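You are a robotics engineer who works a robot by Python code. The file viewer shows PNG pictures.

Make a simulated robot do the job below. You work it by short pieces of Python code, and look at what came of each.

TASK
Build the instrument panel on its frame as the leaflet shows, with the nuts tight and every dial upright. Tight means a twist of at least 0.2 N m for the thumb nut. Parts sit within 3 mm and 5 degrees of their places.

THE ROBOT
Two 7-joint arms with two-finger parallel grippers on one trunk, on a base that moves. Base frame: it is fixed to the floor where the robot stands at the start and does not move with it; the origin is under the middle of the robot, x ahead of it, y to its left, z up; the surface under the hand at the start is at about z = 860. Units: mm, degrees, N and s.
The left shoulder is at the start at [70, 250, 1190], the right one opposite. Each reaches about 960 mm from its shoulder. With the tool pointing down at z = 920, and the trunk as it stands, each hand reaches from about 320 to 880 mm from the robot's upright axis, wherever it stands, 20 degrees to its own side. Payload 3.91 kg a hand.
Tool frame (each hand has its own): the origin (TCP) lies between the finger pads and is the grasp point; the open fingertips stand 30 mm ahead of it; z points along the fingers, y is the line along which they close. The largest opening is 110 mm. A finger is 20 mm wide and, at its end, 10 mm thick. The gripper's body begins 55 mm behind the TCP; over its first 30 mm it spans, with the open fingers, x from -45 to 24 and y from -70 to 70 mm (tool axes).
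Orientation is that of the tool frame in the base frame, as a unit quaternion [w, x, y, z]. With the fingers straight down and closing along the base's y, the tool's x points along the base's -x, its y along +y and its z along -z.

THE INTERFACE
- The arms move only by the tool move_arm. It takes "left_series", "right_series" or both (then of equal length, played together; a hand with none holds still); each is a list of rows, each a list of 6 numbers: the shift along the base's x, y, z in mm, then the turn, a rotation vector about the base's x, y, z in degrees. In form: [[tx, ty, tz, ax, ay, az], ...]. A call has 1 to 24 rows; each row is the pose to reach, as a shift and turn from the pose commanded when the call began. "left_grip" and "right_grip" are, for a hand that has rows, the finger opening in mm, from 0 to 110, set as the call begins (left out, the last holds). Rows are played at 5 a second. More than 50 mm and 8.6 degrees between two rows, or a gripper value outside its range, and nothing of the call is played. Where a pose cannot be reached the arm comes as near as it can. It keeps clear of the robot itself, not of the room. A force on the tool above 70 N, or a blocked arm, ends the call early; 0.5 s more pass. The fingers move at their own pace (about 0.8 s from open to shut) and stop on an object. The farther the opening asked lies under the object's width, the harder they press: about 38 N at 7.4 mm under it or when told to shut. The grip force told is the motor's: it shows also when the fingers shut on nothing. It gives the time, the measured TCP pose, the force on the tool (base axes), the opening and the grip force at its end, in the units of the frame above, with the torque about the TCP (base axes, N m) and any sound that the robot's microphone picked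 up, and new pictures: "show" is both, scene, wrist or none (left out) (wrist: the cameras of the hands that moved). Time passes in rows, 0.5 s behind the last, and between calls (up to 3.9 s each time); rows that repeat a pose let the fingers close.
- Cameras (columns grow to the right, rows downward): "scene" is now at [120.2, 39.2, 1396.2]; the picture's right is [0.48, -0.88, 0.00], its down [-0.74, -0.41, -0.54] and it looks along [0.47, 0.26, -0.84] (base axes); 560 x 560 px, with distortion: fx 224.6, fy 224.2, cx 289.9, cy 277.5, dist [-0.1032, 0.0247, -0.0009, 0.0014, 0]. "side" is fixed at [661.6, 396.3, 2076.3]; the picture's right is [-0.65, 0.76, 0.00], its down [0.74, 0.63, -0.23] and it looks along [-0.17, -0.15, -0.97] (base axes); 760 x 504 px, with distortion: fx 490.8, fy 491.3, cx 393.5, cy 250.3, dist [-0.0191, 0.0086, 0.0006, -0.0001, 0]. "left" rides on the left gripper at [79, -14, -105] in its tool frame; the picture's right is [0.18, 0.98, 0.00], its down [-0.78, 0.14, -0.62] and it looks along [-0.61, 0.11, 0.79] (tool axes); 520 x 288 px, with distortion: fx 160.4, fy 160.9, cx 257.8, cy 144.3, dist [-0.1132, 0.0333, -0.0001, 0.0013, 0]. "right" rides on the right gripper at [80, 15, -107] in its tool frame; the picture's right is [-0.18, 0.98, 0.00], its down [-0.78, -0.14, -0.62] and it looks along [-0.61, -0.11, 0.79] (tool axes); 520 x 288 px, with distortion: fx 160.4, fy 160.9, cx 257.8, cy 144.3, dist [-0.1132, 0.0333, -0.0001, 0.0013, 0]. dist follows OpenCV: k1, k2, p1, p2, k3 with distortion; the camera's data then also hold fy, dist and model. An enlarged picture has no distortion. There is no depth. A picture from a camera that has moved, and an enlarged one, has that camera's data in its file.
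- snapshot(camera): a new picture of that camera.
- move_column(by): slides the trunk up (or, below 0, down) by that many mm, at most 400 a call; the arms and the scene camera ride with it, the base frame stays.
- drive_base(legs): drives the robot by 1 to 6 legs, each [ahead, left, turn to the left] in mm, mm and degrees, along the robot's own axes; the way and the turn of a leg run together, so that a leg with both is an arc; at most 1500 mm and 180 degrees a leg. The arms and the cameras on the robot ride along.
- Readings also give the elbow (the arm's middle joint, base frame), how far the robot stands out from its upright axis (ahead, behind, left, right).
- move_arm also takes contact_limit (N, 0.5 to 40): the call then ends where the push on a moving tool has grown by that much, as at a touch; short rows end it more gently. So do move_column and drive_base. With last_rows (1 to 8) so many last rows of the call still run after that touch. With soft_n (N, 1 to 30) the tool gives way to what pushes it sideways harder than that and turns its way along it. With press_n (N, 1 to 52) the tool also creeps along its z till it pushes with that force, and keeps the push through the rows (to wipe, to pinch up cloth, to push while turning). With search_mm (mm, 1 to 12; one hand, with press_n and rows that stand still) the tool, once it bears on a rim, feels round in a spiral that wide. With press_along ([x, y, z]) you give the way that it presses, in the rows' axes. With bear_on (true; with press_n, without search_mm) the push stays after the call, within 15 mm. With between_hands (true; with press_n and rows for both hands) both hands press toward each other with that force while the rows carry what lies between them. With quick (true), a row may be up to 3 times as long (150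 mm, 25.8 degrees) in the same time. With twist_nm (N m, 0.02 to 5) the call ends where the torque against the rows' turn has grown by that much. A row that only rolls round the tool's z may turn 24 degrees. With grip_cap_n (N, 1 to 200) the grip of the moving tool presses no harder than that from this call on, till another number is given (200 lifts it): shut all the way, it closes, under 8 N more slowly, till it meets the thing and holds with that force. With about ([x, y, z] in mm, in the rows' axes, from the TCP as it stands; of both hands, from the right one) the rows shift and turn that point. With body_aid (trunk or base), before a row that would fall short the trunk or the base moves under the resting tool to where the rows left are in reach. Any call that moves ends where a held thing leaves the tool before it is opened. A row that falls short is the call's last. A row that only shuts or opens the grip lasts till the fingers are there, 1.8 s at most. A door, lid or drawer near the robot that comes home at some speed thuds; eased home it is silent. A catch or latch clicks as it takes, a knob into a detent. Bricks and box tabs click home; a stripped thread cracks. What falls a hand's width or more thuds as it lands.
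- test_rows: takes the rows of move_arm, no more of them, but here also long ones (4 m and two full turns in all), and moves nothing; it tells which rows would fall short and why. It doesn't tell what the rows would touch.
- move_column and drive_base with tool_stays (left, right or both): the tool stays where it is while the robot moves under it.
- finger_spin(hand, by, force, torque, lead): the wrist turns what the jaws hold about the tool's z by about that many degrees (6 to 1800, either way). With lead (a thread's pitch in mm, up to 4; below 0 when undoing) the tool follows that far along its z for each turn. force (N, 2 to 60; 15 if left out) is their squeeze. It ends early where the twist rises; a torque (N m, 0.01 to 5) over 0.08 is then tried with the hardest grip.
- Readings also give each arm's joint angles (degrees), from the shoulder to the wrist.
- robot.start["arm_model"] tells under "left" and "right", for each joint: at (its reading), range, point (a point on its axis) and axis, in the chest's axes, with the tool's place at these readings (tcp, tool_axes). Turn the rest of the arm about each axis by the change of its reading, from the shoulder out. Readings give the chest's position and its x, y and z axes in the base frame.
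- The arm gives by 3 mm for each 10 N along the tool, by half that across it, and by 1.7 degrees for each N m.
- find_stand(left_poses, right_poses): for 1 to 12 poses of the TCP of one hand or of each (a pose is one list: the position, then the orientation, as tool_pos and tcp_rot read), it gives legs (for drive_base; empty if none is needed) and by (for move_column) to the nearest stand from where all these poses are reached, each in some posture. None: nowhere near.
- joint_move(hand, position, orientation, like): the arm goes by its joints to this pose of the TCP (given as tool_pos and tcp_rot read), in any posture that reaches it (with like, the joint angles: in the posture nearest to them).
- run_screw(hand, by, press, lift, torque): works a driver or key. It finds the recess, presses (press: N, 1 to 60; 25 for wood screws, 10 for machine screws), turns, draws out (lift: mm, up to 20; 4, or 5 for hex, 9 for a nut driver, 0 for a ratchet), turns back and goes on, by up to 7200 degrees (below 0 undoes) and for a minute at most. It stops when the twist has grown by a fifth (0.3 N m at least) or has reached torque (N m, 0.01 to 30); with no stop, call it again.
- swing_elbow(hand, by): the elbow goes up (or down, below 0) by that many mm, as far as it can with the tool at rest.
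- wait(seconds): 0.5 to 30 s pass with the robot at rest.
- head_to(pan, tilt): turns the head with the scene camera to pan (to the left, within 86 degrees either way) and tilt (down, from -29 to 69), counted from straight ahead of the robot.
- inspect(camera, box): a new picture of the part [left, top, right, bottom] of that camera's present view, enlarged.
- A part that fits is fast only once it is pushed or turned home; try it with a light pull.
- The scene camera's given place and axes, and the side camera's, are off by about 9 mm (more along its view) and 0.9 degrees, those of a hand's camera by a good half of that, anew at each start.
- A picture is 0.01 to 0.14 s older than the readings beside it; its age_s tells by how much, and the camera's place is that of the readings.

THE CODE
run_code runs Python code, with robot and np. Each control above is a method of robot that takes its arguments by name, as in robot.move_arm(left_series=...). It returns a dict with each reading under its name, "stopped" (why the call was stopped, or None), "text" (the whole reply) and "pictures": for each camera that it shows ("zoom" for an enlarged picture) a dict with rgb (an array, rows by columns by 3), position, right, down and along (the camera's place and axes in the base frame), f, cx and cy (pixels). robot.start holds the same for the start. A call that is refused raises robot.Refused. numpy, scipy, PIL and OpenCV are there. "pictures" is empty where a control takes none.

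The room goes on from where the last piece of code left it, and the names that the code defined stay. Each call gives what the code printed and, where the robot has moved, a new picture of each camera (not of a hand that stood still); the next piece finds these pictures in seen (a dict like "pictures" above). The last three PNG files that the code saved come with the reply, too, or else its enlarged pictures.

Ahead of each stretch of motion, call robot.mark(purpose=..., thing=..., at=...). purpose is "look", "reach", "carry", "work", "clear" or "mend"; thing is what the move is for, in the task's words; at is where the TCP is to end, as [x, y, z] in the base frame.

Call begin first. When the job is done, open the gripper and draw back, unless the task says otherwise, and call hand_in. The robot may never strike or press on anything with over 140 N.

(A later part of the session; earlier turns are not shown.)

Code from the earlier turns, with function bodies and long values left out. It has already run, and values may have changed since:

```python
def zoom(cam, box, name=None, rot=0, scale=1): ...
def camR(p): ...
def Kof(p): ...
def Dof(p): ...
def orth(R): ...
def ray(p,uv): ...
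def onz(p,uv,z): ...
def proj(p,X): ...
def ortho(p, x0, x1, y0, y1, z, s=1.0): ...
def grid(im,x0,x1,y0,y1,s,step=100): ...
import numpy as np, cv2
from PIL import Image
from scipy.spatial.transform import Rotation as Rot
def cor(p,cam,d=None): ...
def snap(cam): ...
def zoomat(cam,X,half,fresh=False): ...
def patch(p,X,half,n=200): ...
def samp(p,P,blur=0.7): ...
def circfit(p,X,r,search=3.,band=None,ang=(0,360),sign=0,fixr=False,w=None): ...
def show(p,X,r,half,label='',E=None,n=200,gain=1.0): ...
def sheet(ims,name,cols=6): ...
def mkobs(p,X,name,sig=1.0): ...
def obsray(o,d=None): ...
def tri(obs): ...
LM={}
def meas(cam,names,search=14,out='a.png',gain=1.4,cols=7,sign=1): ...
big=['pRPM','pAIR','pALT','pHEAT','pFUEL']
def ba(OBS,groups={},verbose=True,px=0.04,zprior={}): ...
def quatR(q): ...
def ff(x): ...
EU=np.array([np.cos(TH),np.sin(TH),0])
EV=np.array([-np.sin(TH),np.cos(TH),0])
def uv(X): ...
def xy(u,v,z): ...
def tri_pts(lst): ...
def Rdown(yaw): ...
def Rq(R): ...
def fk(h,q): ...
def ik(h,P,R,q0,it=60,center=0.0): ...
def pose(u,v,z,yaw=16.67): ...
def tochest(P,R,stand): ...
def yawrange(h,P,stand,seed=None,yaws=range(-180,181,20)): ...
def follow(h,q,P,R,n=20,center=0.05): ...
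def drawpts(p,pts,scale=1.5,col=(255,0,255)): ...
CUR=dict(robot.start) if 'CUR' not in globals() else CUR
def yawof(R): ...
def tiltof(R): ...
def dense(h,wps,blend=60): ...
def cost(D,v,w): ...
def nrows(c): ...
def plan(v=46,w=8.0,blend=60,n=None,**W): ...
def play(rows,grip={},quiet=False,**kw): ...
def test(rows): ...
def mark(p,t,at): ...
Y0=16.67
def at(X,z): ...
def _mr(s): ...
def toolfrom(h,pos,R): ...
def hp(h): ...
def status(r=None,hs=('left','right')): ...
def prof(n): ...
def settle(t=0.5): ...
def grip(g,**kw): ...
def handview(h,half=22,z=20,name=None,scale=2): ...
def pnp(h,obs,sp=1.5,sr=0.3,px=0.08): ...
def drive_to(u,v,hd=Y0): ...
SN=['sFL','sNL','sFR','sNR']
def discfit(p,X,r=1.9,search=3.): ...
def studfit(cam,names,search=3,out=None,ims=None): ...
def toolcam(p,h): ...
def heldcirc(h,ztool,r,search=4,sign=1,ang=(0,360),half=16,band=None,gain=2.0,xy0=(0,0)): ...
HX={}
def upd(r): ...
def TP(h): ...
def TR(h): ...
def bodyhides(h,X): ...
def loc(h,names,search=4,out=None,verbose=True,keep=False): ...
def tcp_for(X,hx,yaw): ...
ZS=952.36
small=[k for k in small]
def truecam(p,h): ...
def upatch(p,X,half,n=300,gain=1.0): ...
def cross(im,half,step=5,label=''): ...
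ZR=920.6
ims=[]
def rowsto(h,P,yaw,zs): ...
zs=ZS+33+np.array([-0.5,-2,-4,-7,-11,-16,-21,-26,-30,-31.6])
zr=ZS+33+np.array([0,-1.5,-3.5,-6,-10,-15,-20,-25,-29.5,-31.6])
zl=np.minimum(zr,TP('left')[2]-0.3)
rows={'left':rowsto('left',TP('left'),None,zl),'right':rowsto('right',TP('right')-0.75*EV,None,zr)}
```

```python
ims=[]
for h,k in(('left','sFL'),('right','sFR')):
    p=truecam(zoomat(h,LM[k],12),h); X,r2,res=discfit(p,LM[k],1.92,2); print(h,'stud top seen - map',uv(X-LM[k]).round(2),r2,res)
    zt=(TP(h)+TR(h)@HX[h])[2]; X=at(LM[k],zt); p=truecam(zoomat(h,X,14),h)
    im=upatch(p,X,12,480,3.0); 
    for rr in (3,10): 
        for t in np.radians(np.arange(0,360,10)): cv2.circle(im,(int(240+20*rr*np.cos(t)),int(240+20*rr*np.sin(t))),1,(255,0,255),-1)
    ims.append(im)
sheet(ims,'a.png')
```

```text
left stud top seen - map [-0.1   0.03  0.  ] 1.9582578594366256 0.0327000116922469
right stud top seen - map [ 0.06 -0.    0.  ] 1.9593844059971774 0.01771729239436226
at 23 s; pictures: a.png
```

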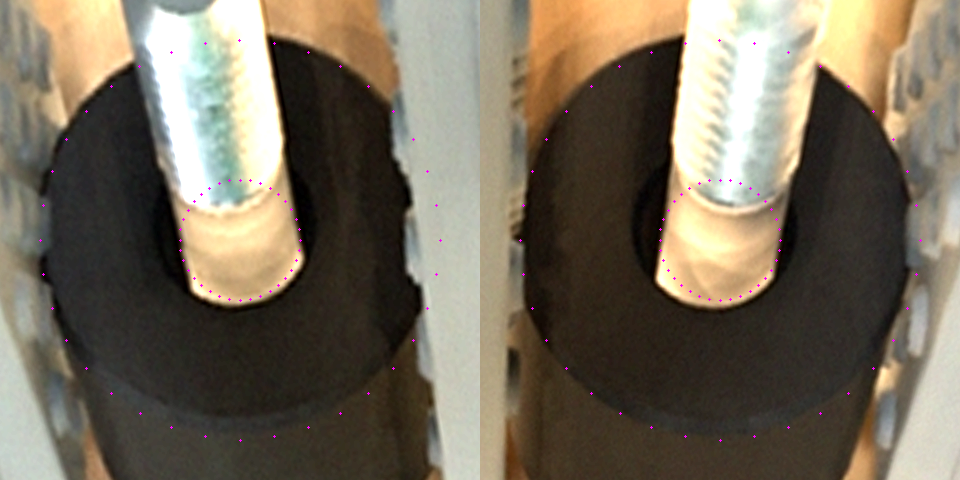

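```python
def cylfit(h,ztop,H,R,xy0,rh=None):
    """silhouette of a held cylinder: far top arc and near bottom arc, in the tool frame"""
    p=zoomat(h,TP(h)+TR(h)@[0,0,ztop+H/2],R+8); q=toolcam(p,h); a0=10 if h=='right' else -10
    a0=-a0
    Xt,rt,e1,E1=circfit(q,[-xy0[0],xy0[1],-ztop],R,search=0,band=1.5,sign=1,ang=(a0-50,a0+50),fixr=True)
    Xb,rb,e2,E2=circfit(q,[-xy0[0],xy0[1],-ztop-H],R,search=0,band=2.0,sign=1,ang=(180+a0-50,180+a0+50),fixr=True)
    return np.array([-Xt[0],Xt[1]]),np.array([-Xb[0],Xb[1]]),e1,e2,q
for h in ('left','right'):
    t,b,e1,e2,q=cylfit(h,21,12,10,HX[h]); print(h,'hole',HX[h].round(2),'top',t.round(2),'bottom',b.round(2),round(e1,2),round(e2,2))
```

```text
left hole [-0.65  0.41 21.  ] top [-0.73  0.39] bottom [0.38 0.11] 0.07 0.0
right hole [ 0.57 -0.26 21.  ] top [ 0.55 -0.19] bottom [1.72 0.08] 0.08 0.0
at 23 s; pictures: 452_zoom.png, 453_zoom.png
```

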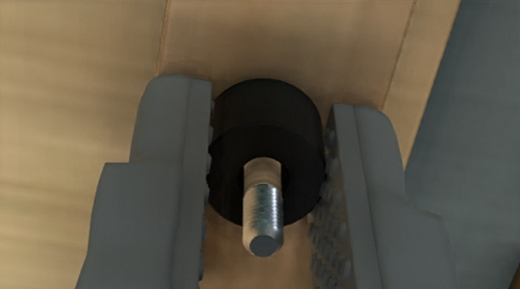

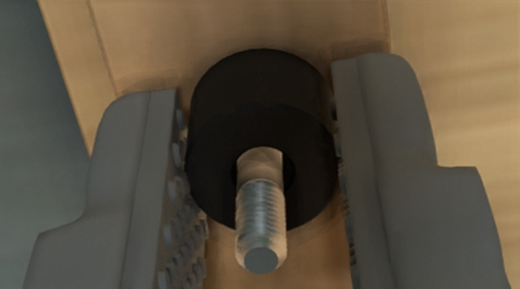

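```python
def release_rows(W,hold=1,**kw):
    rows=plan(**kw,**W)
    return {h:[[0]*6]*hold+rw for h,rw in rows.items()}
mark('clear','spacers',at(TP('left'),1005))
PL,PR=TP('left'),TP('right')
r=grip({'left':40,'right':40})
mark('reach','spacers',at(LM['sp3'],893))
rows=plan(left=[(at(PL,1020),Y0),(at(LM['sp3'],985),Y0),(at(LM['sp3'],893.5),Y0)],right=[(at(PR,1020),Y0),(at(LM['sp2'],985),Y0),(at(LM['sp2'],893.5),Y0)],blend=[28,50])
print(len(rows['left'])); test(rows)
r=play(rows)
for h,k in(('left','sp3'),('right','sp2')):
    loc(h,small+SN); print(' tcp - spacer',uv(TP(h)-LM[k]).round(2))
```

```text
left joints allow a turn about the tool's z of: [240.0, -100.0] | right joints allow a turn about the tool's z of: [280.0, -60.0]
left uvz [321.8  296.66 952.27] yaw 17.10 tilt [-0.27  0.29] F [-0.3, -0.4, -1.1] T [-0.02, -0.01, 0.0] w 40.1 gf 0.1 q [81, 52, -87, 125, 83, -90, 73] elb z 1150.6
right uvz [ 322.76 -113.11  956.29] yaw 16.82 tilt [-0.22 -0.58] F [0.1, -0.4, -0.1] T [0.02, -0.01, -0.05] w 39.8 gf 0.0 q [113, 46, -124, 126, -88, 67, -105] elb z 1293.0
14
every row is in reach
left joints allow a turn about the tool's z of: [180.0, -160.0] | right joints allow a turn about the tool's z of: [290.0, -50.0]
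left uvz [632.5  477.46 894.65] yaw 16.53 tilt [0.19 0.06] F [-0.3, -0.2, -0.3] T [0.0, -0.01, 0.0] w 40.1 gf 0.0 q [80, 35, -86, 50, 85, -83, 15] elb z 1132.2
right uvz [ 241.06 -255.56  891.79] yaw 16.32 tilt [0.27 0.54] F [-0.1, 1.0, 0.0] T [0.01, 0.02, 0.02] w 39.8 gf 0.0 q [103, 77, -125, 134, -103, 72, -121] elb z 1200.4
left too few marks ['pFL']
 tcp - spacer [ 0.98  1.19 21.76]
right too few marks ['sp2']
 tcp - spacer [-0.64  0.2  18.87]
at 27 s; pictures: scene, right, left, side, 467_zoom.png, 468_zoom.png, 469_zoom.png
```

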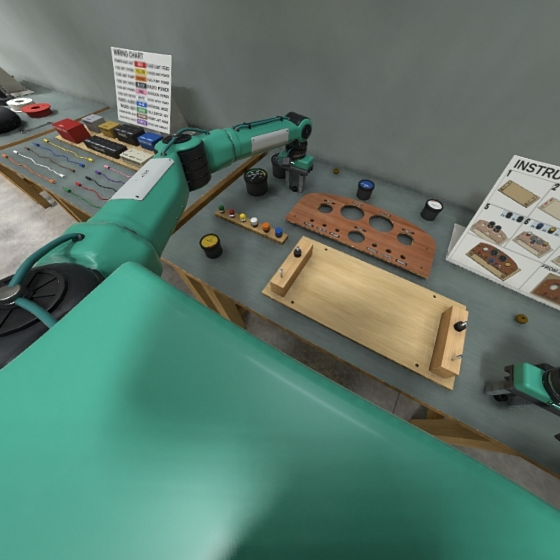

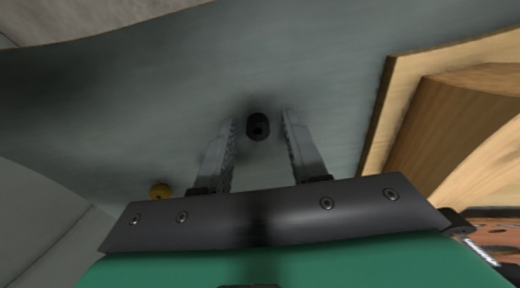

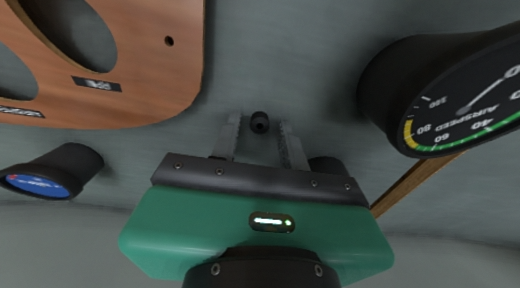

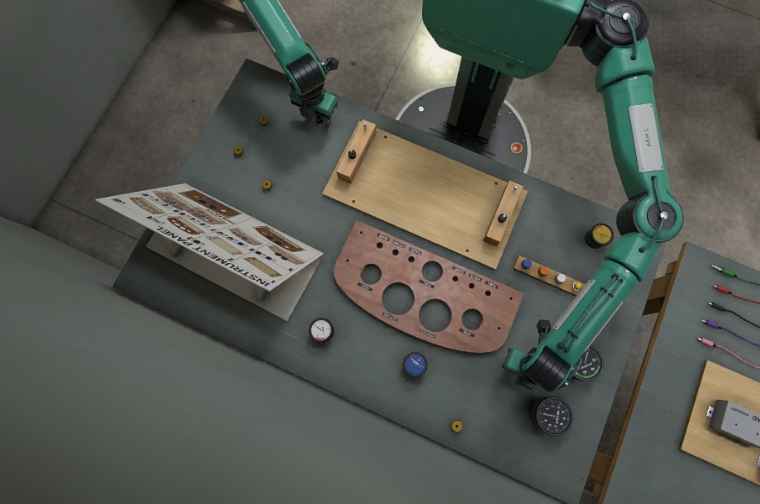

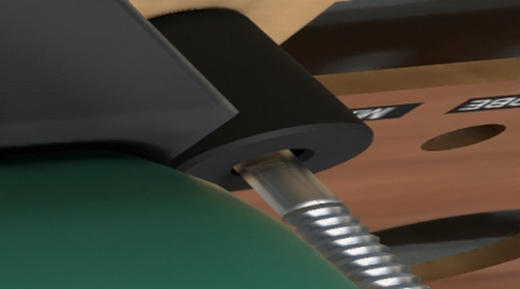

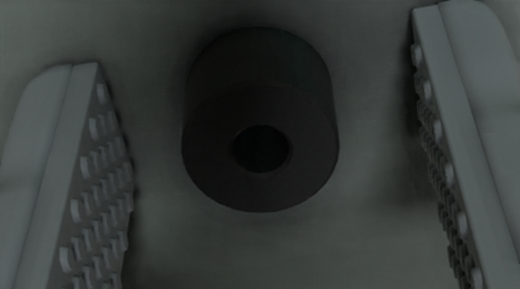

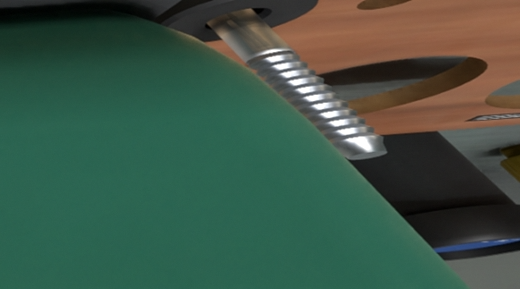

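```python
lib10=r'''
def sidefit(q,X,R,z0,z1,sign=1,band=1.5):
    """upright cylinder near X (frame of picture q), sides seen between heights z0,z1: returns azimuth of axis and half angle"""
    c=q['position']; d=np.array(X[:2])-c[:2]; D=np.linalg.norm(d); az=np.arctan2(d[1],d[0]); ha=np.arcsin(R/D); L=np.sqrt(D*D-R*R)
    out=[]; qual=[]
    for s in (-1,1):
        a=az+s*ha+np.linspace(-band,band,121)/L; zz=np.linspace(z0,z1,30)
        P=np.stack(np.broadcast_arrays(c[0]+L*np.cos(a)[None],c[1]+L*np.sin(a)[None],zz[:,None]),-1)
        v=samp(q,P,0.5).mean(0); g=(v[8:]-v[:-8])*s
        g=np.linalg.norm(g,axis=-1) if sign==0 else sign*g.mean(-1)
        k=int(g.argmax()); lo,hi=max(0,k-8),min(len(g),k+9); w=np.clip(g[lo:hi]-0.5*g[k],0,None)
        out.append((w*a[4:-4][lo:hi]).sum()/w.sum()); qual.append(g[k])
    return (out[0]+out[1])/2,(out[1]-out[0])/2,qual
def depth_from_sides(h,ztop,rh,R,H,hx=None,sign=1):
    X,r2,res,im,q=heldcirc(h,ztop,rh,search=4)
    Xl=np.array([-X[0],X[1],-X[2]]); az,ha,ql=sidefit(q,Xl,R,-ztop-H+2,-ztop-2,sign)
    c=q['position']; D=R/np.sin(ha); D0=np.linalg.norm(Xl[:2]-c[:2]); Xn=c+(Xl-c)*D/D0
    return np.array([-Xn[0],Xn[1],-Xn[2]]),X,ql,im
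'''
open('lib10.py','w').write(lib10); exec(lib10)
ims=[]; ZH={}
for h,zt in (('left',21.5),('right',19.5)):
    Xn,X,ql,im=depth_from_sides(h,zt,3.7,10,14); print(h,X.round(2),'->',Xn.round(2),np.round(ql,1),'read z',CUR[h+'_tool_pos'][2]-872.9); ims.append(im); ZH[h]=Xn[2]
sheet(ims,'a.png')
# the seated spacers give the true radius
for cam in ('scene',):
    for k in ('sFL','sFR'):
        p=zoomat(cam,at(LM[k],928),16); az,ha,ql=sidefit(p,LM[k],10,923,932); print(k,np.linalg.norm(LM[k][:2]-p['position'][:2])*np.sin(ha))
p=zoomat('side',at(LM['sFR'],934),16); X,r2,res,E=circfit(p,at(LM['sFR'],934.5),10,search=1.5,sign=1); print(uv(X),r2,res)
```

```text
left [ 2.18  0.22 21.5 ] -> [ 1.2   0.43 23.16] [10.8  2.6] read z 22.300000000000068
right [-1.03 -0.78 19.5 ] -> [-0.77 -0.73 19.1 ] [ 4.9 13.9] read z 17.5
sFL 10.063549824310611
sFR 9.966887859947978
[ 322.1977158  -113.43129838  934.5       ] 10.299320644269455 0.2407831116620489
at 27 s; pictures: a.png
```

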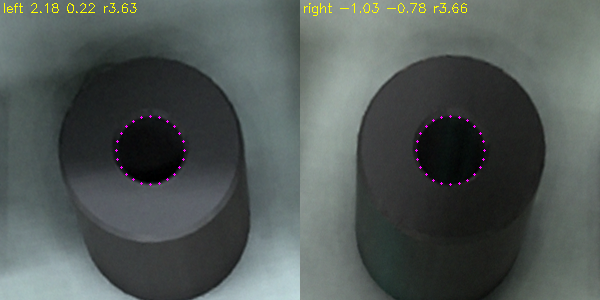

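```python
r=grip({'left':14,'right':14})
for h in ('left','right'): print(h,TP(h)[2]-872.9,CUR[h+'_tool_pos'][2]-872.9)
ims=[]
for h,z in (('left',22.5),('right',19.0)):
    X,r2,res,im,q=heldcirc(h,z,3.7); HX[h]=X; ims.append(im); print(h,X.round(2),round(r2,2))
sheet(ims,'a.png')
mark('carry','spacers',at(LM['sNL'],955))
W={}
for h,k in(('left','sNL'),('right','sNR')):
    T=tcp_for(at(LM[k],ZS+5),HX[h]+[0,0,13.5],Y0); W[h]=[(at(TP(h),1010),Y0),(T+[0,0,35],Y0),(T,Y0)]
rows=plan(blend=[45,25],**W); print(len(rows['left'])); test(rows)
r=play(rows); r=settle()
small=[k for k in small if k not in('sp2','sp3')]
for h,k in(('left','sNL'),('right','sNR')):
    loc(h,small+[s for s in SN if s!=k],keep=True)
    X,r2,res,im,q=heldcirc(h,HX[h][2],3.7); print(X.round(2)); HX[h]=X
    print(' spacer bottom - stud',uv(TP(h)+TR(h)@(HX[h]+[0,0,13.5])-LM[k]).round(2))
handview('left',30,35,'b.png'); handview('right',30,35,'c.png')
```

```text
left joints allow a turn about the tool's z of: [180.0, -160.0] | right joints allow a turn about the tool's z of: [290.0, -50.0]
left uvz [633.29 475.47 893.9 ] yaw 16.63 tilt [0.08 0.12] F [0.2, 0.5, -0.1] T [0.03, 0.01, 0.02] w 19.0 gf 22.8 q [80, 35, -86, 50, 85, -84, 15] elb z 1133.2
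right uvz [ 241.43 -256.42  891.58] yaw 16.29 tilt [0.4 0.7] F [-0.2, -0.7, 0.9] T [0.01, 0.0, 0.01] w 17.9 gf 18.8 q [103, 77, -125, 134, -103, 72, -122] elb z 1200.0
left 21.002017592294692 22.200000000000045
right 18.68357261629626 17.200000000000045
left [ 1.5   0.37 22.5 ] 3.71
right [-0.35 -0.31 19.  ] 3.65
15
every row is in reach
left joints allow a turn about the tool's z of: [250.0, -90.0] | right joints allow a turn about the tool's z of: [270.0, -70.0]
left uvz [243.62 299.46 994.34] yaw 16.62 tilt [0.2  0.07] F [0.2, -0.2, -0.3] T [-0.02, -0.02, 0.03] w 19.0 gf 22.4 q [82, 56, -84, 139, 87, -93, 83] elb z 1167.0
right uvz [ 241.24 -112.25  989.25] yaw 16.80 tilt [-0.29 -0.07] F [0.4, 0.0, 0.5] T [-0.02, -0.02, 0.02] w 17.9 gf 18.2 q [106, 53, -112, 139, -90, 77, -96] elb z 1263.4
left true uvz [243.1  298.01 994.95] yaw 16.53 tilt [-0.05 -0.  ] corr [-0.48 -0.88  0.48 -0.23 -0.09 -0.09] maxres 0.00 ['scrNL', 'pNR']
[ 1.42  0.38 22.5 ]
 spacer bottom - stud [-1.03  2.31  6.59]
right true uvz [ 242.82 -111.92  989.57] yaw 16.79 tilt [-0.14 -0.18] corr [ 1.12  0.62  0.04  0.17 -0.13 -0.01] maxres 0.05 ['scrNR', 'pL1', 'pL2', 'pL3', 'n3']
[-0.33 -0.29 19.  ]
 spacer bottom - stud [0.58 1.63 4.71]
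at 32 s; pictures: scene, right, left, side, a.png, b.png, c.png
```

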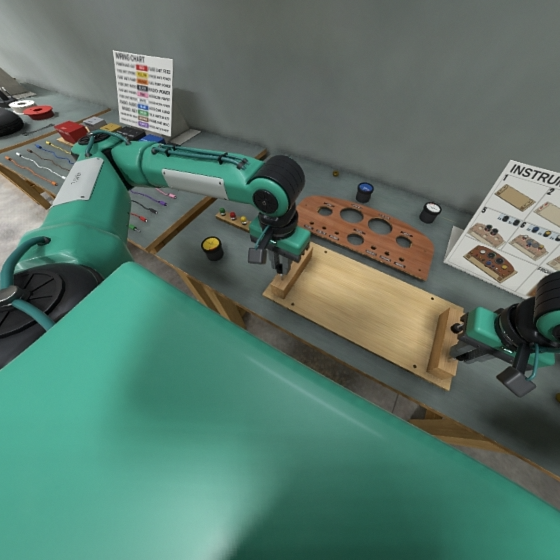

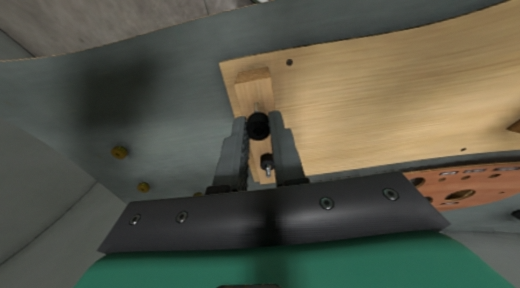

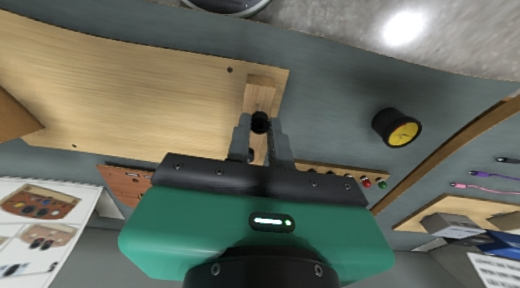

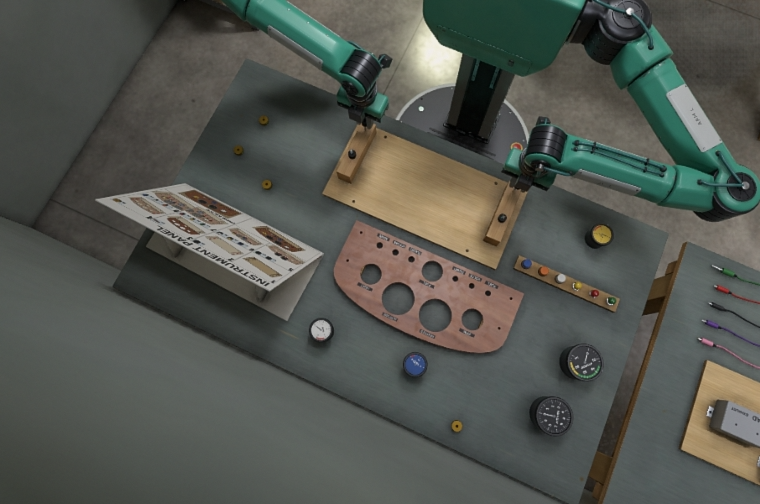

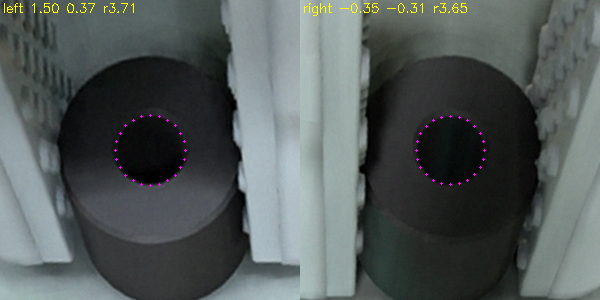

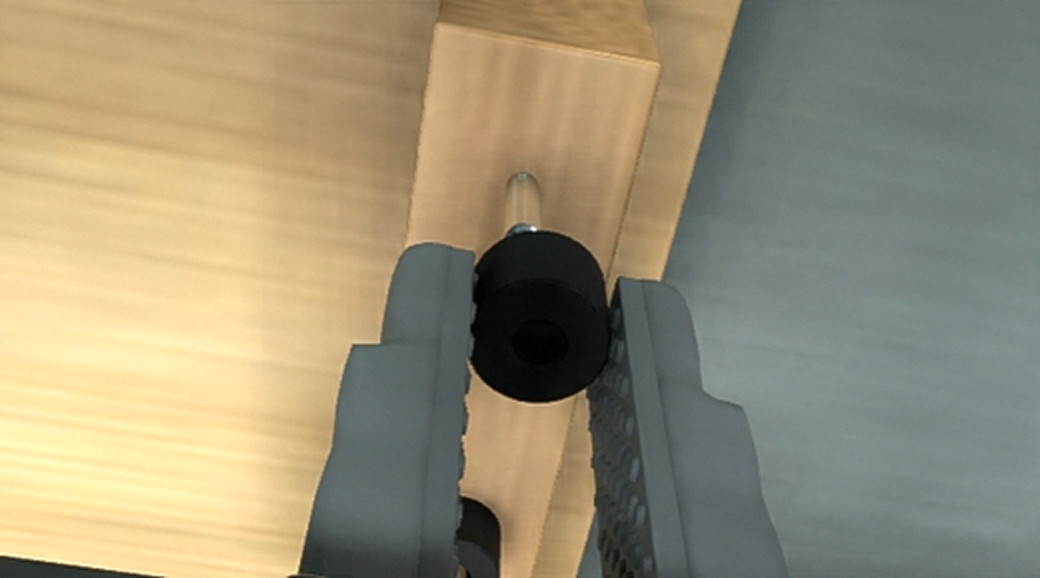

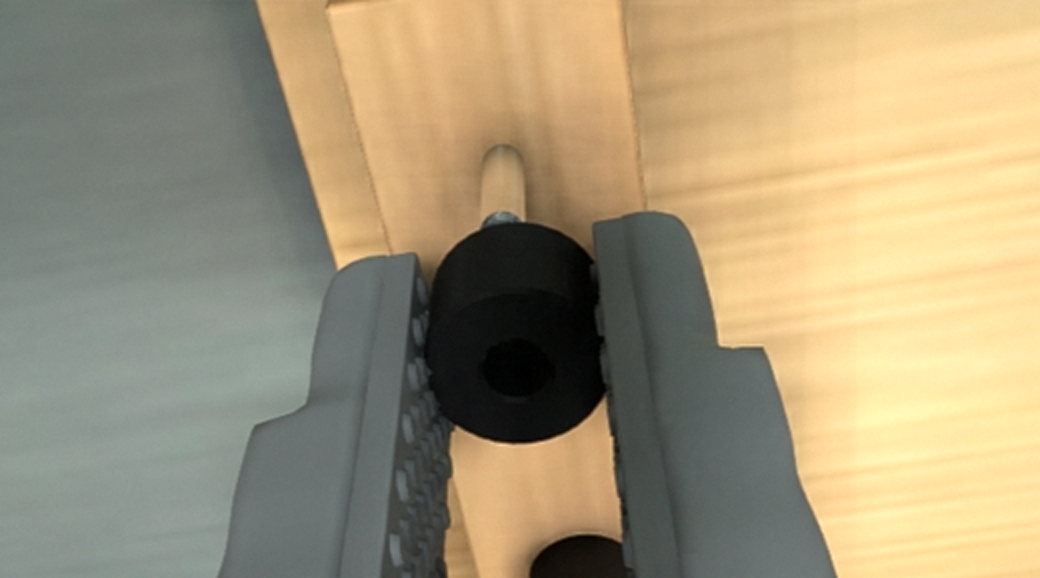

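```python
o=loc('left',small+['sFL','sFR','sNR'],search=6,out='a.png')
h='left'; print(' spacer bottom - stud',uv(TP(h)+TR(h)@(HX[h]+[0,0,13.5])-LM['sNL']).round(2))
ims=[]
for h,k in(('left','sNL'),('right','sNR')):
    X=at(LM[k],ZR); p=truecam(zoomat(h,X,12),h); im=upatch(p,X,8,260)
    cv2.circle(im,(130,130),int(3*260/16),(255,0,255),1); ims.append(im)
sheet(ims,'b.png')
```

```text
left true uvz [243.07 297.98 994.97] yaw 16.53 tilt [-0.04 -0.01] corr [-0.51 -0.94  0.48 -0.22 -0.1  -0.09] maxres 0.01 ['scrNL', 'pNR', 'pB3']
 spacer bottom - stud [-1.05  2.29  6.61]
at 32 s; pictures: a.png, b.png
```

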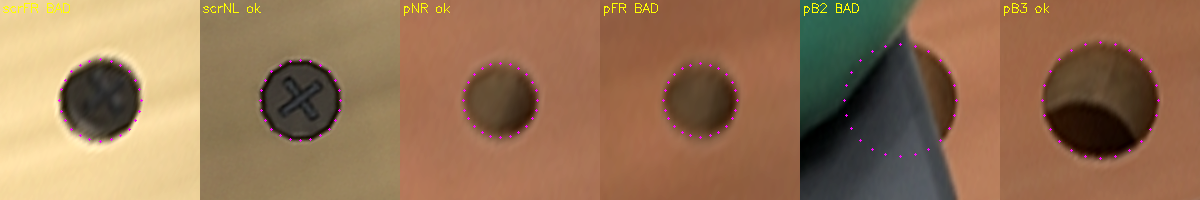

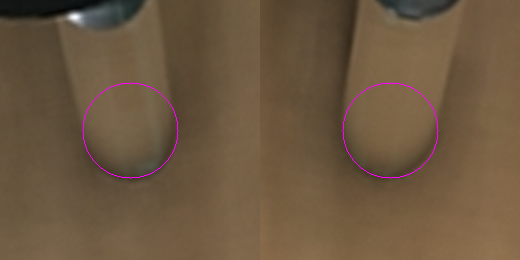

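```python
rows={}
for h,k in(('left','sNL'),('right','sNR')):
    off=TR(h)@(HX[h]+[0,0,13.5]); T=LM[k]-off+0.25*EU
    zs=T[2]+np.array([3.5,2,0.5,-1,-3,-6,-10,-15,-20,-25,-29.5,-31.7])
    rows[h]=rowsto(h,T,None,zs)
r=play(rows,contact_limit=14)
for h,k in(('left','sNL'),('right','sNR')):
    loc(h,small+SN,search=5)
    print(' spacer bottom - rail',uv(TP(h)+TR(h)@(HX[h]+[0,0,13.5])-at(LM[k],ZR)).round(2))
handview('left',30,25,'a.png'); handview('right',30,25,'b.png')
```

```text
left joints allow a turn about the tool's z of: [250.0, -90.0] | right joints allow a turn about the tool's z of: [270.0, -70.0]
left uvz [245.25 295.73 956.49] yaw 16.48 tilt [-0.04 -0.17] F [-1.2, 0.7, 0.7] T [0.03, -0.01, 0.03] w 19.0 gf 22.4 q [77, 56, -86, 138, 80, -91, 82] elb z 1148.8
right uvz [ 242.   -115.33  954.64] yaw 16.75 tilt [-0.2  -0.12] F [-0.1, 0.7, 0.7] T [-0.02, -0.02, 0.08] w 17.9 gf 19.2 q [102, 53, -114, 138, -97, 75, -95] elb z 1241.5
left true uvz [244.75 295.21 957.42] yaw 16.50 tilt [-0.18 -0.17] corr [-0.31 -0.4   1.02 -0.14  0.    0.02] maxres 0.02 ['scrNL', 'pNR', 'pB3', 'sNL']
 spacer bottom - rail [ 0.7  -0.59  0.82]
right true uvz [ 242.15 -114.01  953.64] yaw 16.78 tilt [-0.16 -0.08] corr [-0.15  1.17 -0.96  0.05  0.04  0.03] maxres 0.08 ['scrNR', 'pL2', 'pL3', 'n3', 'sNR']
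 spacer bottom - rail [-0.15 -0.45  0.54]
at 35 s; pictures: scene, right, left, side, a.png, b.png
```

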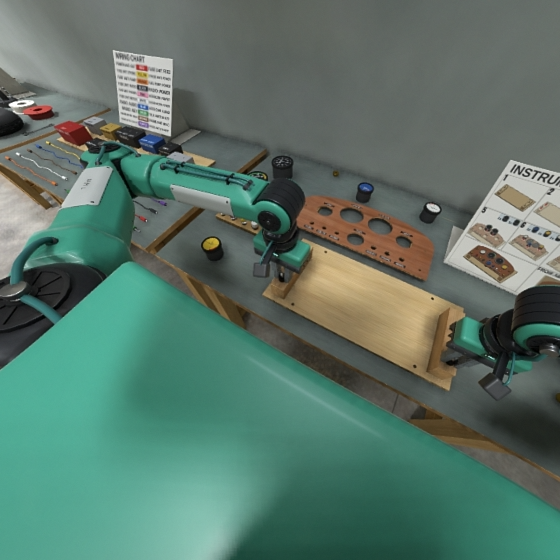

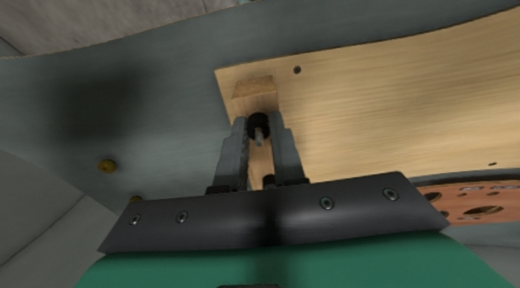

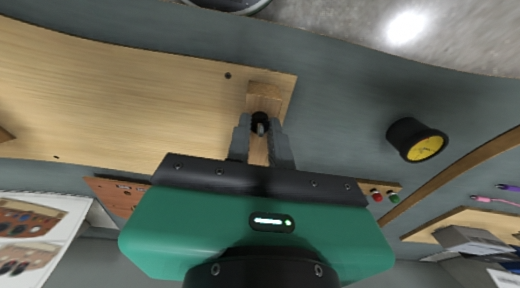

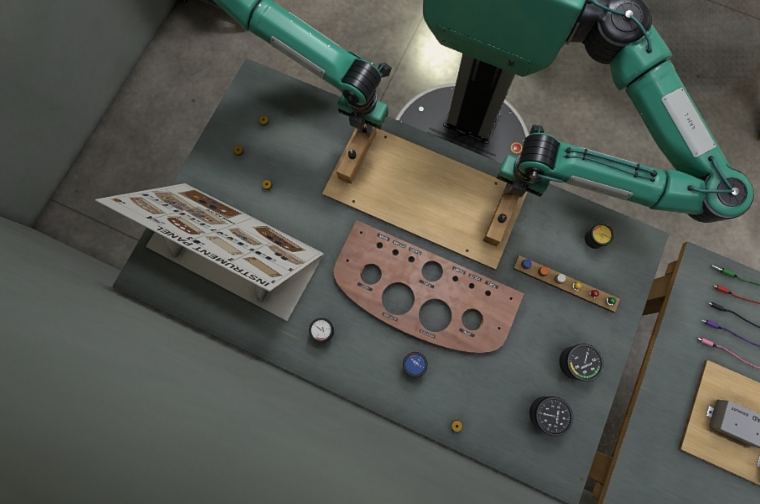

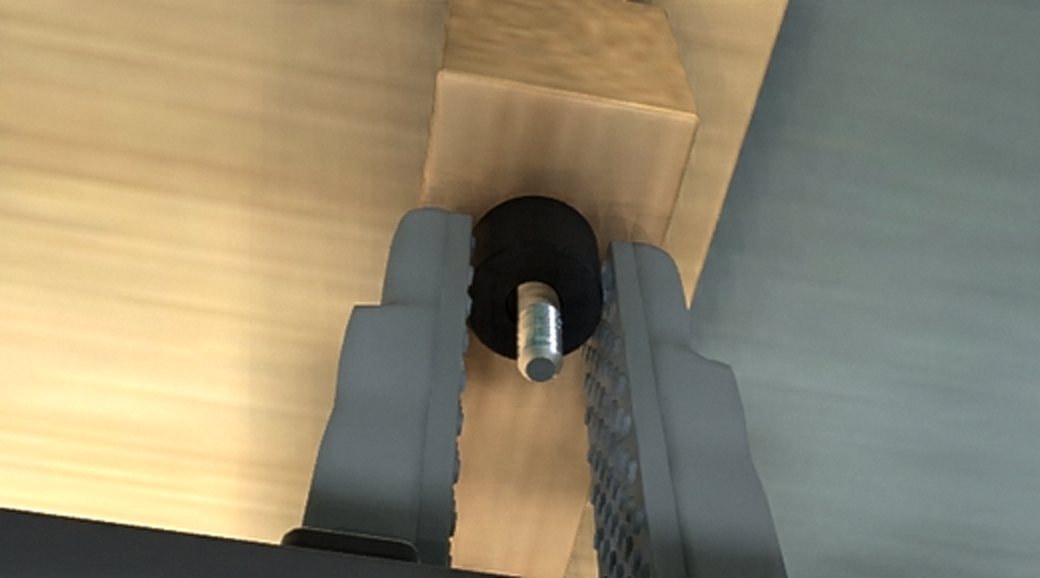

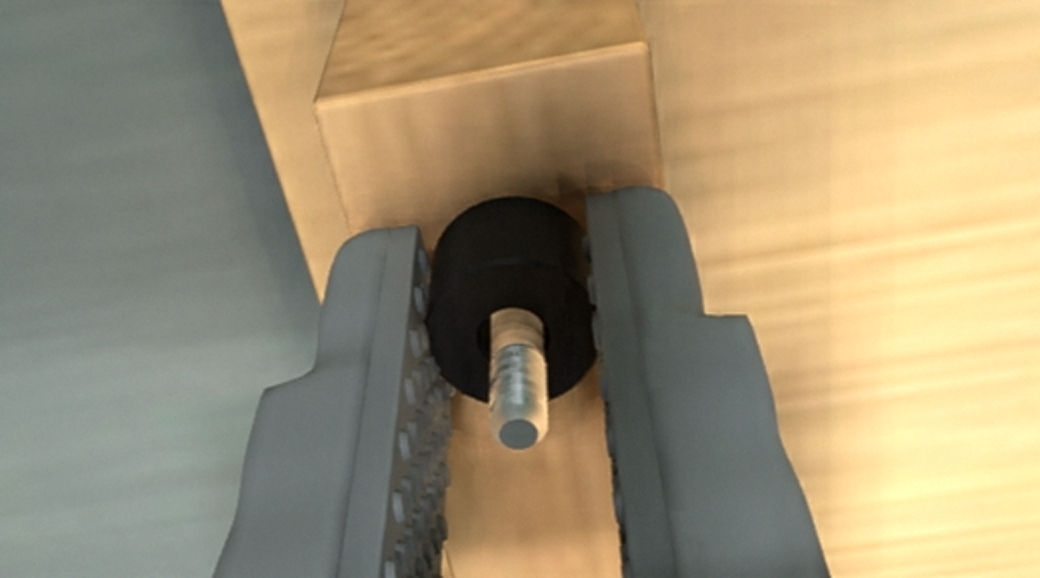

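```python
Ms=meas('side',big+['pL1','pL2','pL3','pB1','pB2','pB3','pNL','pFL','pNR','pFR'],2,'b.png')
ZP=np.mean([LM[k][2] for k in ('pNL','pFL','pNR','pFR','pL1','pB3')])
for k in big:
    pos,v=obsray(Ms[k]); LM[k]=pos+v*(ZP-pos[2])/v[2]; print(k,uv(LM[k]).round(2),round(Ms[k]['r'],2))
p=zoomat('side',xy(565,191,ZP),240); im=upatch(p,xy(565,191,ZP),250,1000)[230:770]; Image.fromarray(cross(im.copy(),250,1000)).save('a.png')
# thickness: lower edge of the far wall of a hole, seen by the scene camera
p=zoomat('scene',LM['pFUEL'],35); d=LM['pFUEL']-p['position']; a0=np.degrees(np.arctan2(d[1],d[0]))
X,r2,res,E=circfit(p,LM['pFUEL'],26.37,search=0,sign=1,ang=(a0+100,a0+260),fixr=True); print('top',uv(X).round(2))
for t in (3,4,5,6):
    X2,r2,res,E=circfit(p,X-[0,0,t],26.37,search=0,sign=1,ang=(a0-50,a0+50),fixr=True,band=2.5); print(t,uv(X2-X).round(2),round(res,2))
def web(a,b):
    d=LM[b]-LM[a]; L=np.linalg.norm(d); e=d/L
    return LM[a]+e*(38.99+L-24.33)/2, e
WL,eL=web('pAIR','pRPM'); WR,eR=web('pALT','pHEAT')
YL=np.degrees(np.arctan2(eL[1],eL[0]))-90; YR=np.degrees(np.arctan2(-eR[1],-eR[0]))-90
print(uv(WL),YL,uv(WR),YR)
rows=plan(left=[(at(TP('left'),1025),Y0),(at(WL,990),YL),(at(WL,935),YL),(at(WL,898),YL)],right=[(at(TP('right'),1025),Y0),(at(WR,990),YR),(at(WR,935),YR),(at(WR,898),YR)],blend=[28,50,5]); test(rows)
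off=LM['sFL']-LM['pFL']; print(uv(off))
rows=plan(left=[(at(TP('left'),1025),Y0),(at(WL+off,1000),YL),(at(WL+off,957),YL)],right=[(at(TP('right'),1025),Y0),(at(WR+off,1000),YR),(at(WR+off,957),YR)]); test(rows)
```

```text
pRPM [574.78 328.09 879.3 ] 26.74
pAIR [602.78 241.04 879.3 ] 40.73
pALT [602.69 140.91 879.3 ] 40.71
pHEAT [574.74  53.92 879.3 ] 26.73
pFUEL [504.75 190.98 879.3 ] 26.72
top [504.03 190.83 879.3 ]
3 [-1.31 -0.13 -3.  ] 0.11
4 [-0.27 -0.06 -4.  ] 0.1
5 [ 0.74  0.04 -5.  ] 0.09
6 [ 1.8   0.17 -6.  ] 0.12
[586.53515598 291.54551034 879.30438528] 34.50612474683122 [586.47473529  90.43386984 879.30438528] -1.1436767655873012
every row is in reach
[-245.03355429  -99.89221607   73.06044044]
every row is in reach
at 35 s; pictures: scene, side, b.png, a.png
```

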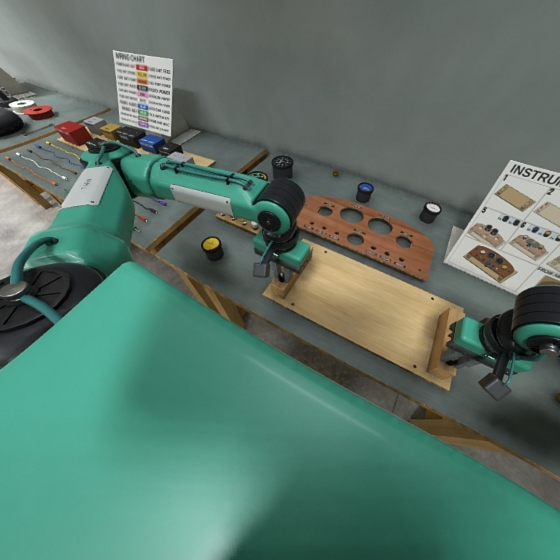

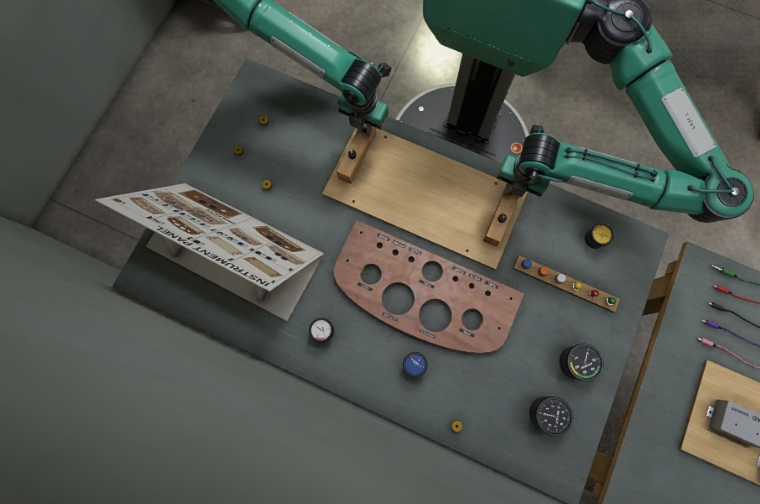

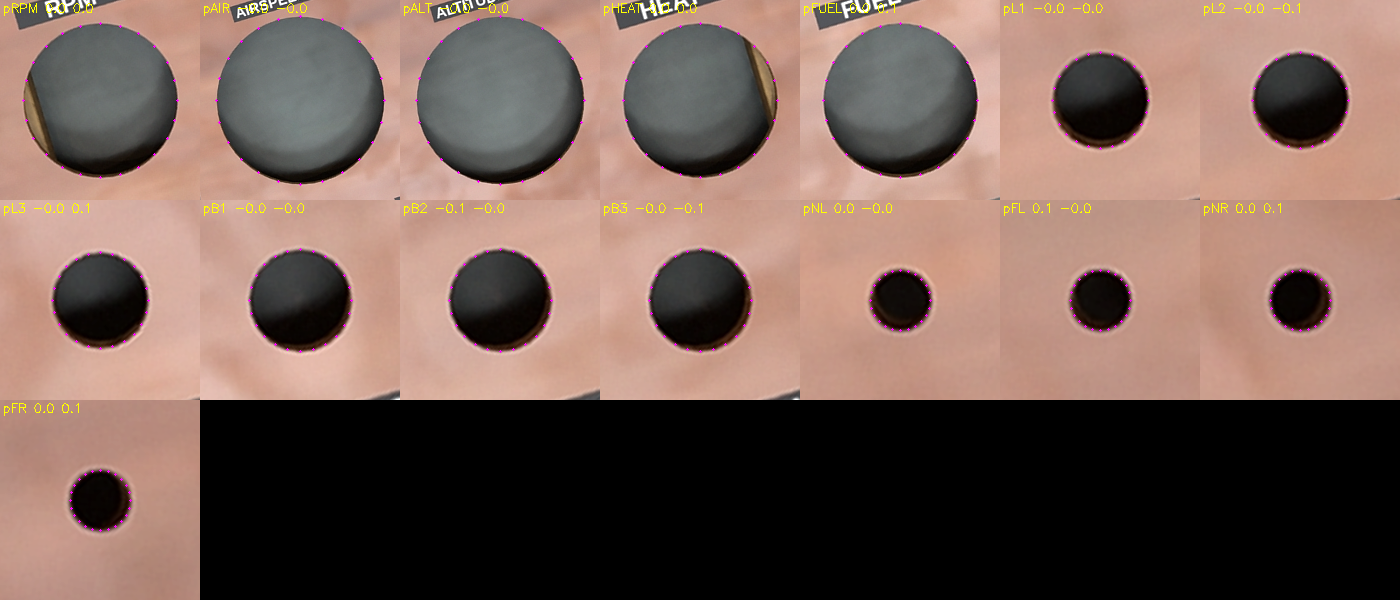

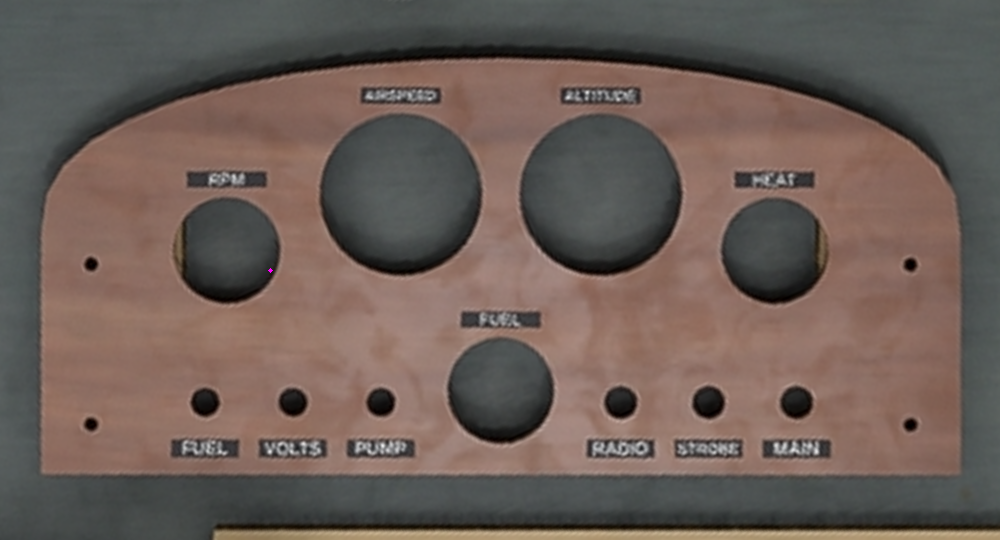

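```python
PL,PR=TP('left'),TP('right')
rows=plan(left=[(at(PL,1025),Y0),(at(WL,995),YL),(at(WL,930),YL)],right=[(at(PR,1025),Y0),(at(WR,995),YR),(at(WR,930),YR)],blend=[28,50])
mark('clear','spacers',at(PL,1005))
r=grip({'left':45,'right':45})
mark('reach','panel',at(WL,898))
r=play(rows); r=settle()
for h,Wb in(('left',WL),('right',WR)):
    loc(h,small+SN,search=5,keep=True); print(uv(TP(h)-Wb).round(2))
```

```text
left joints allow a turn about the tool's z of: [250.0, -90.0] | right joints allow a turn about the tool's z of: [270.0, -70.0]
left uvz [245.36 295.38 956.52] yaw 16.59 tilt [-0.12  0.  ] F [-0.5, 1.4, -0.3] T [-0.01, 0.0, -0.02] w 45.0 gf 0.1 q [77, 55, -86, 138, 80, -91, 82] elb z 1148.5
right uvz [ 242.02 -115.88  954.95] yaw 16.74 tilt [-0.21 -0.06] F [0.4, 0.4, 0.7] T [0.0, 0.01, -0.02] w 45.0 gf 0.1 q [102, 53, -114, 138, -96, 75, -95] elb z 1242.4
left joints allow a turn about the tool's z of: [230.0, -110.0] | right joints allow a turn about the tool's z of: [290.0, -60.0]
left uvz [585.53 290.18 928.95] yaw 34.56 tilt [0.14 0.09] F [0.0, -0.3, 0.5] T [-0.02, 0.01, 0.01] w 45.0 gf 0.0 q [81, 29, -86, 71, 83, -88, 59] elb z 1140.1
right uvz [586.09  89.73 929.82] yaw -1.07 tilt [-0.06 -0.21] F [0.7, 1.1, -0.5] T [0.02, -0.02, 0.01] w 45.0 gf 0.0 q [92, 5, -108, 58, -79, 76, -112] elb z 1204.8
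left true uvz [586.04 289.03 929.94] yaw 34.48 tilt [0.14 0.15] corr [ 0.75 -0.97  1.05  0.    0.06 -0.08] maxres 0.02 ['pNL', 'pFL', 'pL1', 'pL2', 'pL3']
[-0.49 -2.51 50.63]
right true uvz [586.21  89.76 929.32] yaw -1.01 tilt [ 0.12 -0.29] corr [ 0.06 -0.46 -0.55  0.18 -0.08  0.05] maxres 0.02 ['pNR', 'pFR', 'pB2', 'pB3']
[-0.27 -0.67 50.02]
at 40 s; pictures: scene, right, left, side, 575_zoom.png, 576_zoom.png, 577_zoom.png
```

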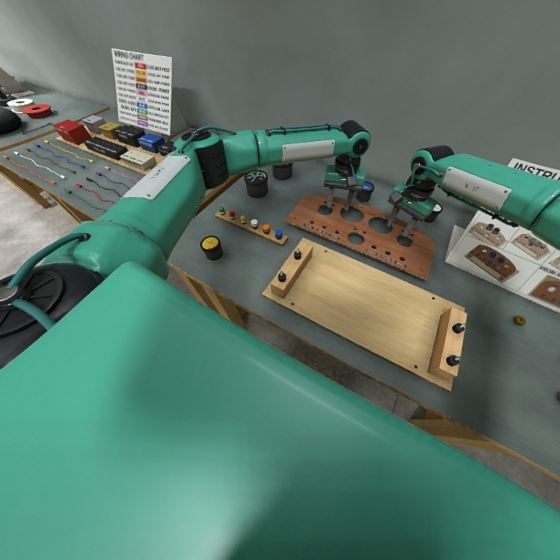

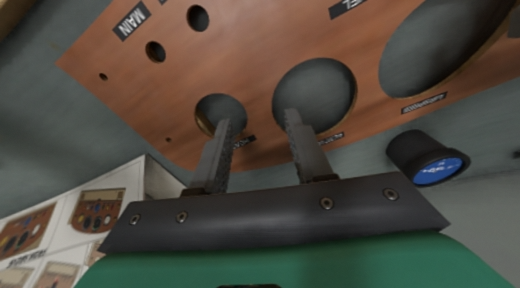

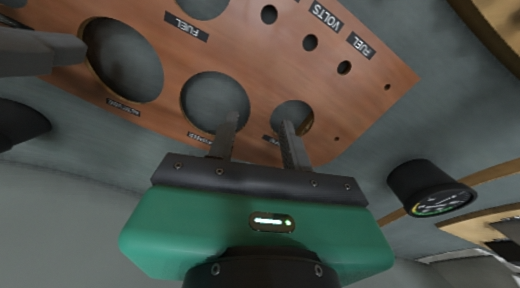

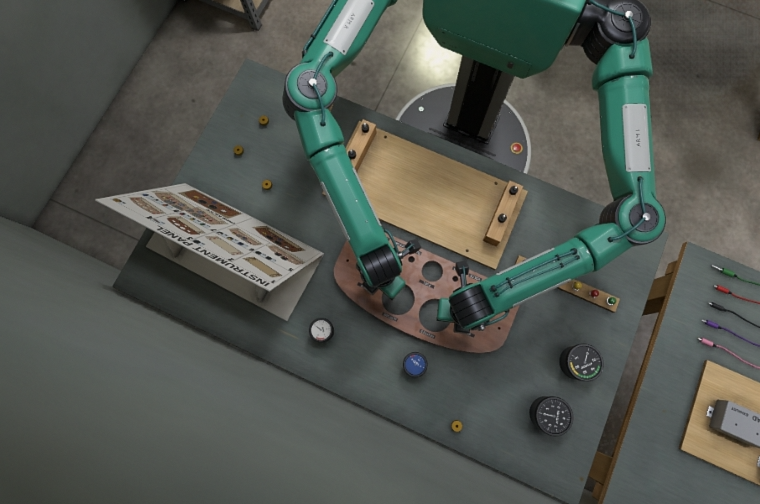

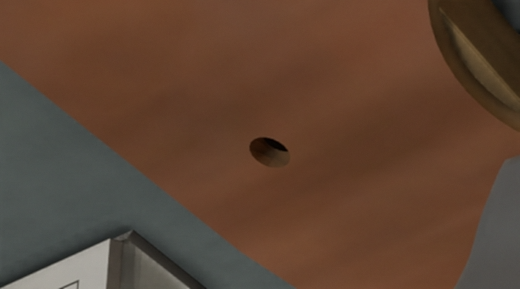

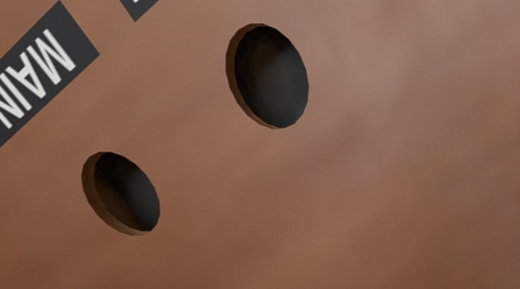

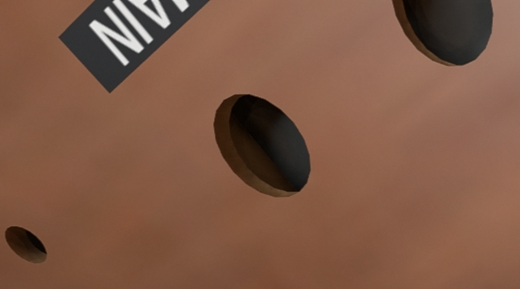

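```python
r=play(plan(v=14,blend=4,left=[(at(WL,916),YL),(at(WL,896),YL)],right=[(at(WR,916),YR),(at(WR,896),YR)]))
ok=True
for h,Wb in(('left',WL),('right',WR)):
    loc(h,small,search=5); e=uv(TP(h)-Wb); print(e.round(2)); ok&=np.linalg.norm(e[:2])<2.0
if ok and not r['stopped']:
    r=grip({'left':20,'right':20})
    for h,Wb in(('left',WL),('right',WR)):
        loc(h,small,search=5); e=uv(TP(h)-Wb); print(e.round(2))
handview('left',35,18,'a.png'); handview('right',35,18,'b.png')
```

```text
left joints allow a turn about the tool's z of: [230.0, -110.0] | right joints allow a turn about the tool's z of: [290.0, -50.0]
left uvz [586.97 292.4  894.54] yaw 34.51 tilt [0.19 0.15] F [0.8, 0.7, -0.6] T [0.01, 0.01, 0.03] w 45.0 gf 0.1 q [79, 28, -86, 69, 81, -85, 58] elb z 1125.8
right uvz [585.95  89.02 896.8 ] yaw -1.01 tilt [-0.12 -0.19] F [-0.5, -0.1, -1.1] T [-0.01, 0.01, -0.02] w 45.0 gf 0.0 q [89, 4, -108, 56, -80, 74, -112] elb z 1181.3
left true uvz [587.09 291.5  895.59] yaw 34.47 tilt [0.2  0.22] corr [ 0.45 -0.8   1.11  0.01  0.07 -0.04] maxres 0.03 ['pNL', 'pFL', 'pL1', 'pL2']
[ 0.55 -0.04 16.29]
right true uvz [587.09  89.96 895.92] yaw -0.99 tilt [ 0.07 -0.3 ] corr [ 0.62  0.84 -0.97  0.19 -0.1   0.02] maxres 0.00 ['pNR', 'pFR']
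[ 0.61 -0.48 16.62]
left joints allow a turn about the tool's z of: [230.0, -110.0] | right joints allow a turn about the tool's z of: [290.0, -50.0]
left uvz [587.06 292.3  893.95] yaw 34.30 tilt [-0.28 -0.13] F [0.9, -2.5, 0.1] T [0.11, 0.01, -0.18] w 25.7 gf 30.5 q [78, 29, -86, 69, 81, -85, 58] elb z 1123.9
right uvz [586.82  90.95 895.29] yaw -0.81 tilt [0.16 0.12] F [-1.2, 2.8, 0.6] T [-0.01, -0.11, 0.19] w 26.3 gf 29.3 q [89, 4, -108, 55, -80, 74, -113] elb z 1185.2
left true uvz [585.33 291.23 895.07] yaw 34.19 tilt [-0.29 -0.1 ] corr [-1.41 -1.39  1.15 -0.01  0.03 -0.11] maxres 0.04 ['pNL', 'pFL', 'pL1', 'pL2', 'pL3']
[-1.2  -0.31 15.77]
right true uvz [585.49  90.63 895.76] yaw -0.93 tilt [0.14 0.03] corr [-1.32 -0.49  0.34 -0.02 -0.09 -0.12] maxres 0.03 ['pNR', 'pFR', 'pB2', 'pB3']
[-0.99  0.19 16.46]
at 43 s; pictures: scene, right, left, side, a.png, b.png
```

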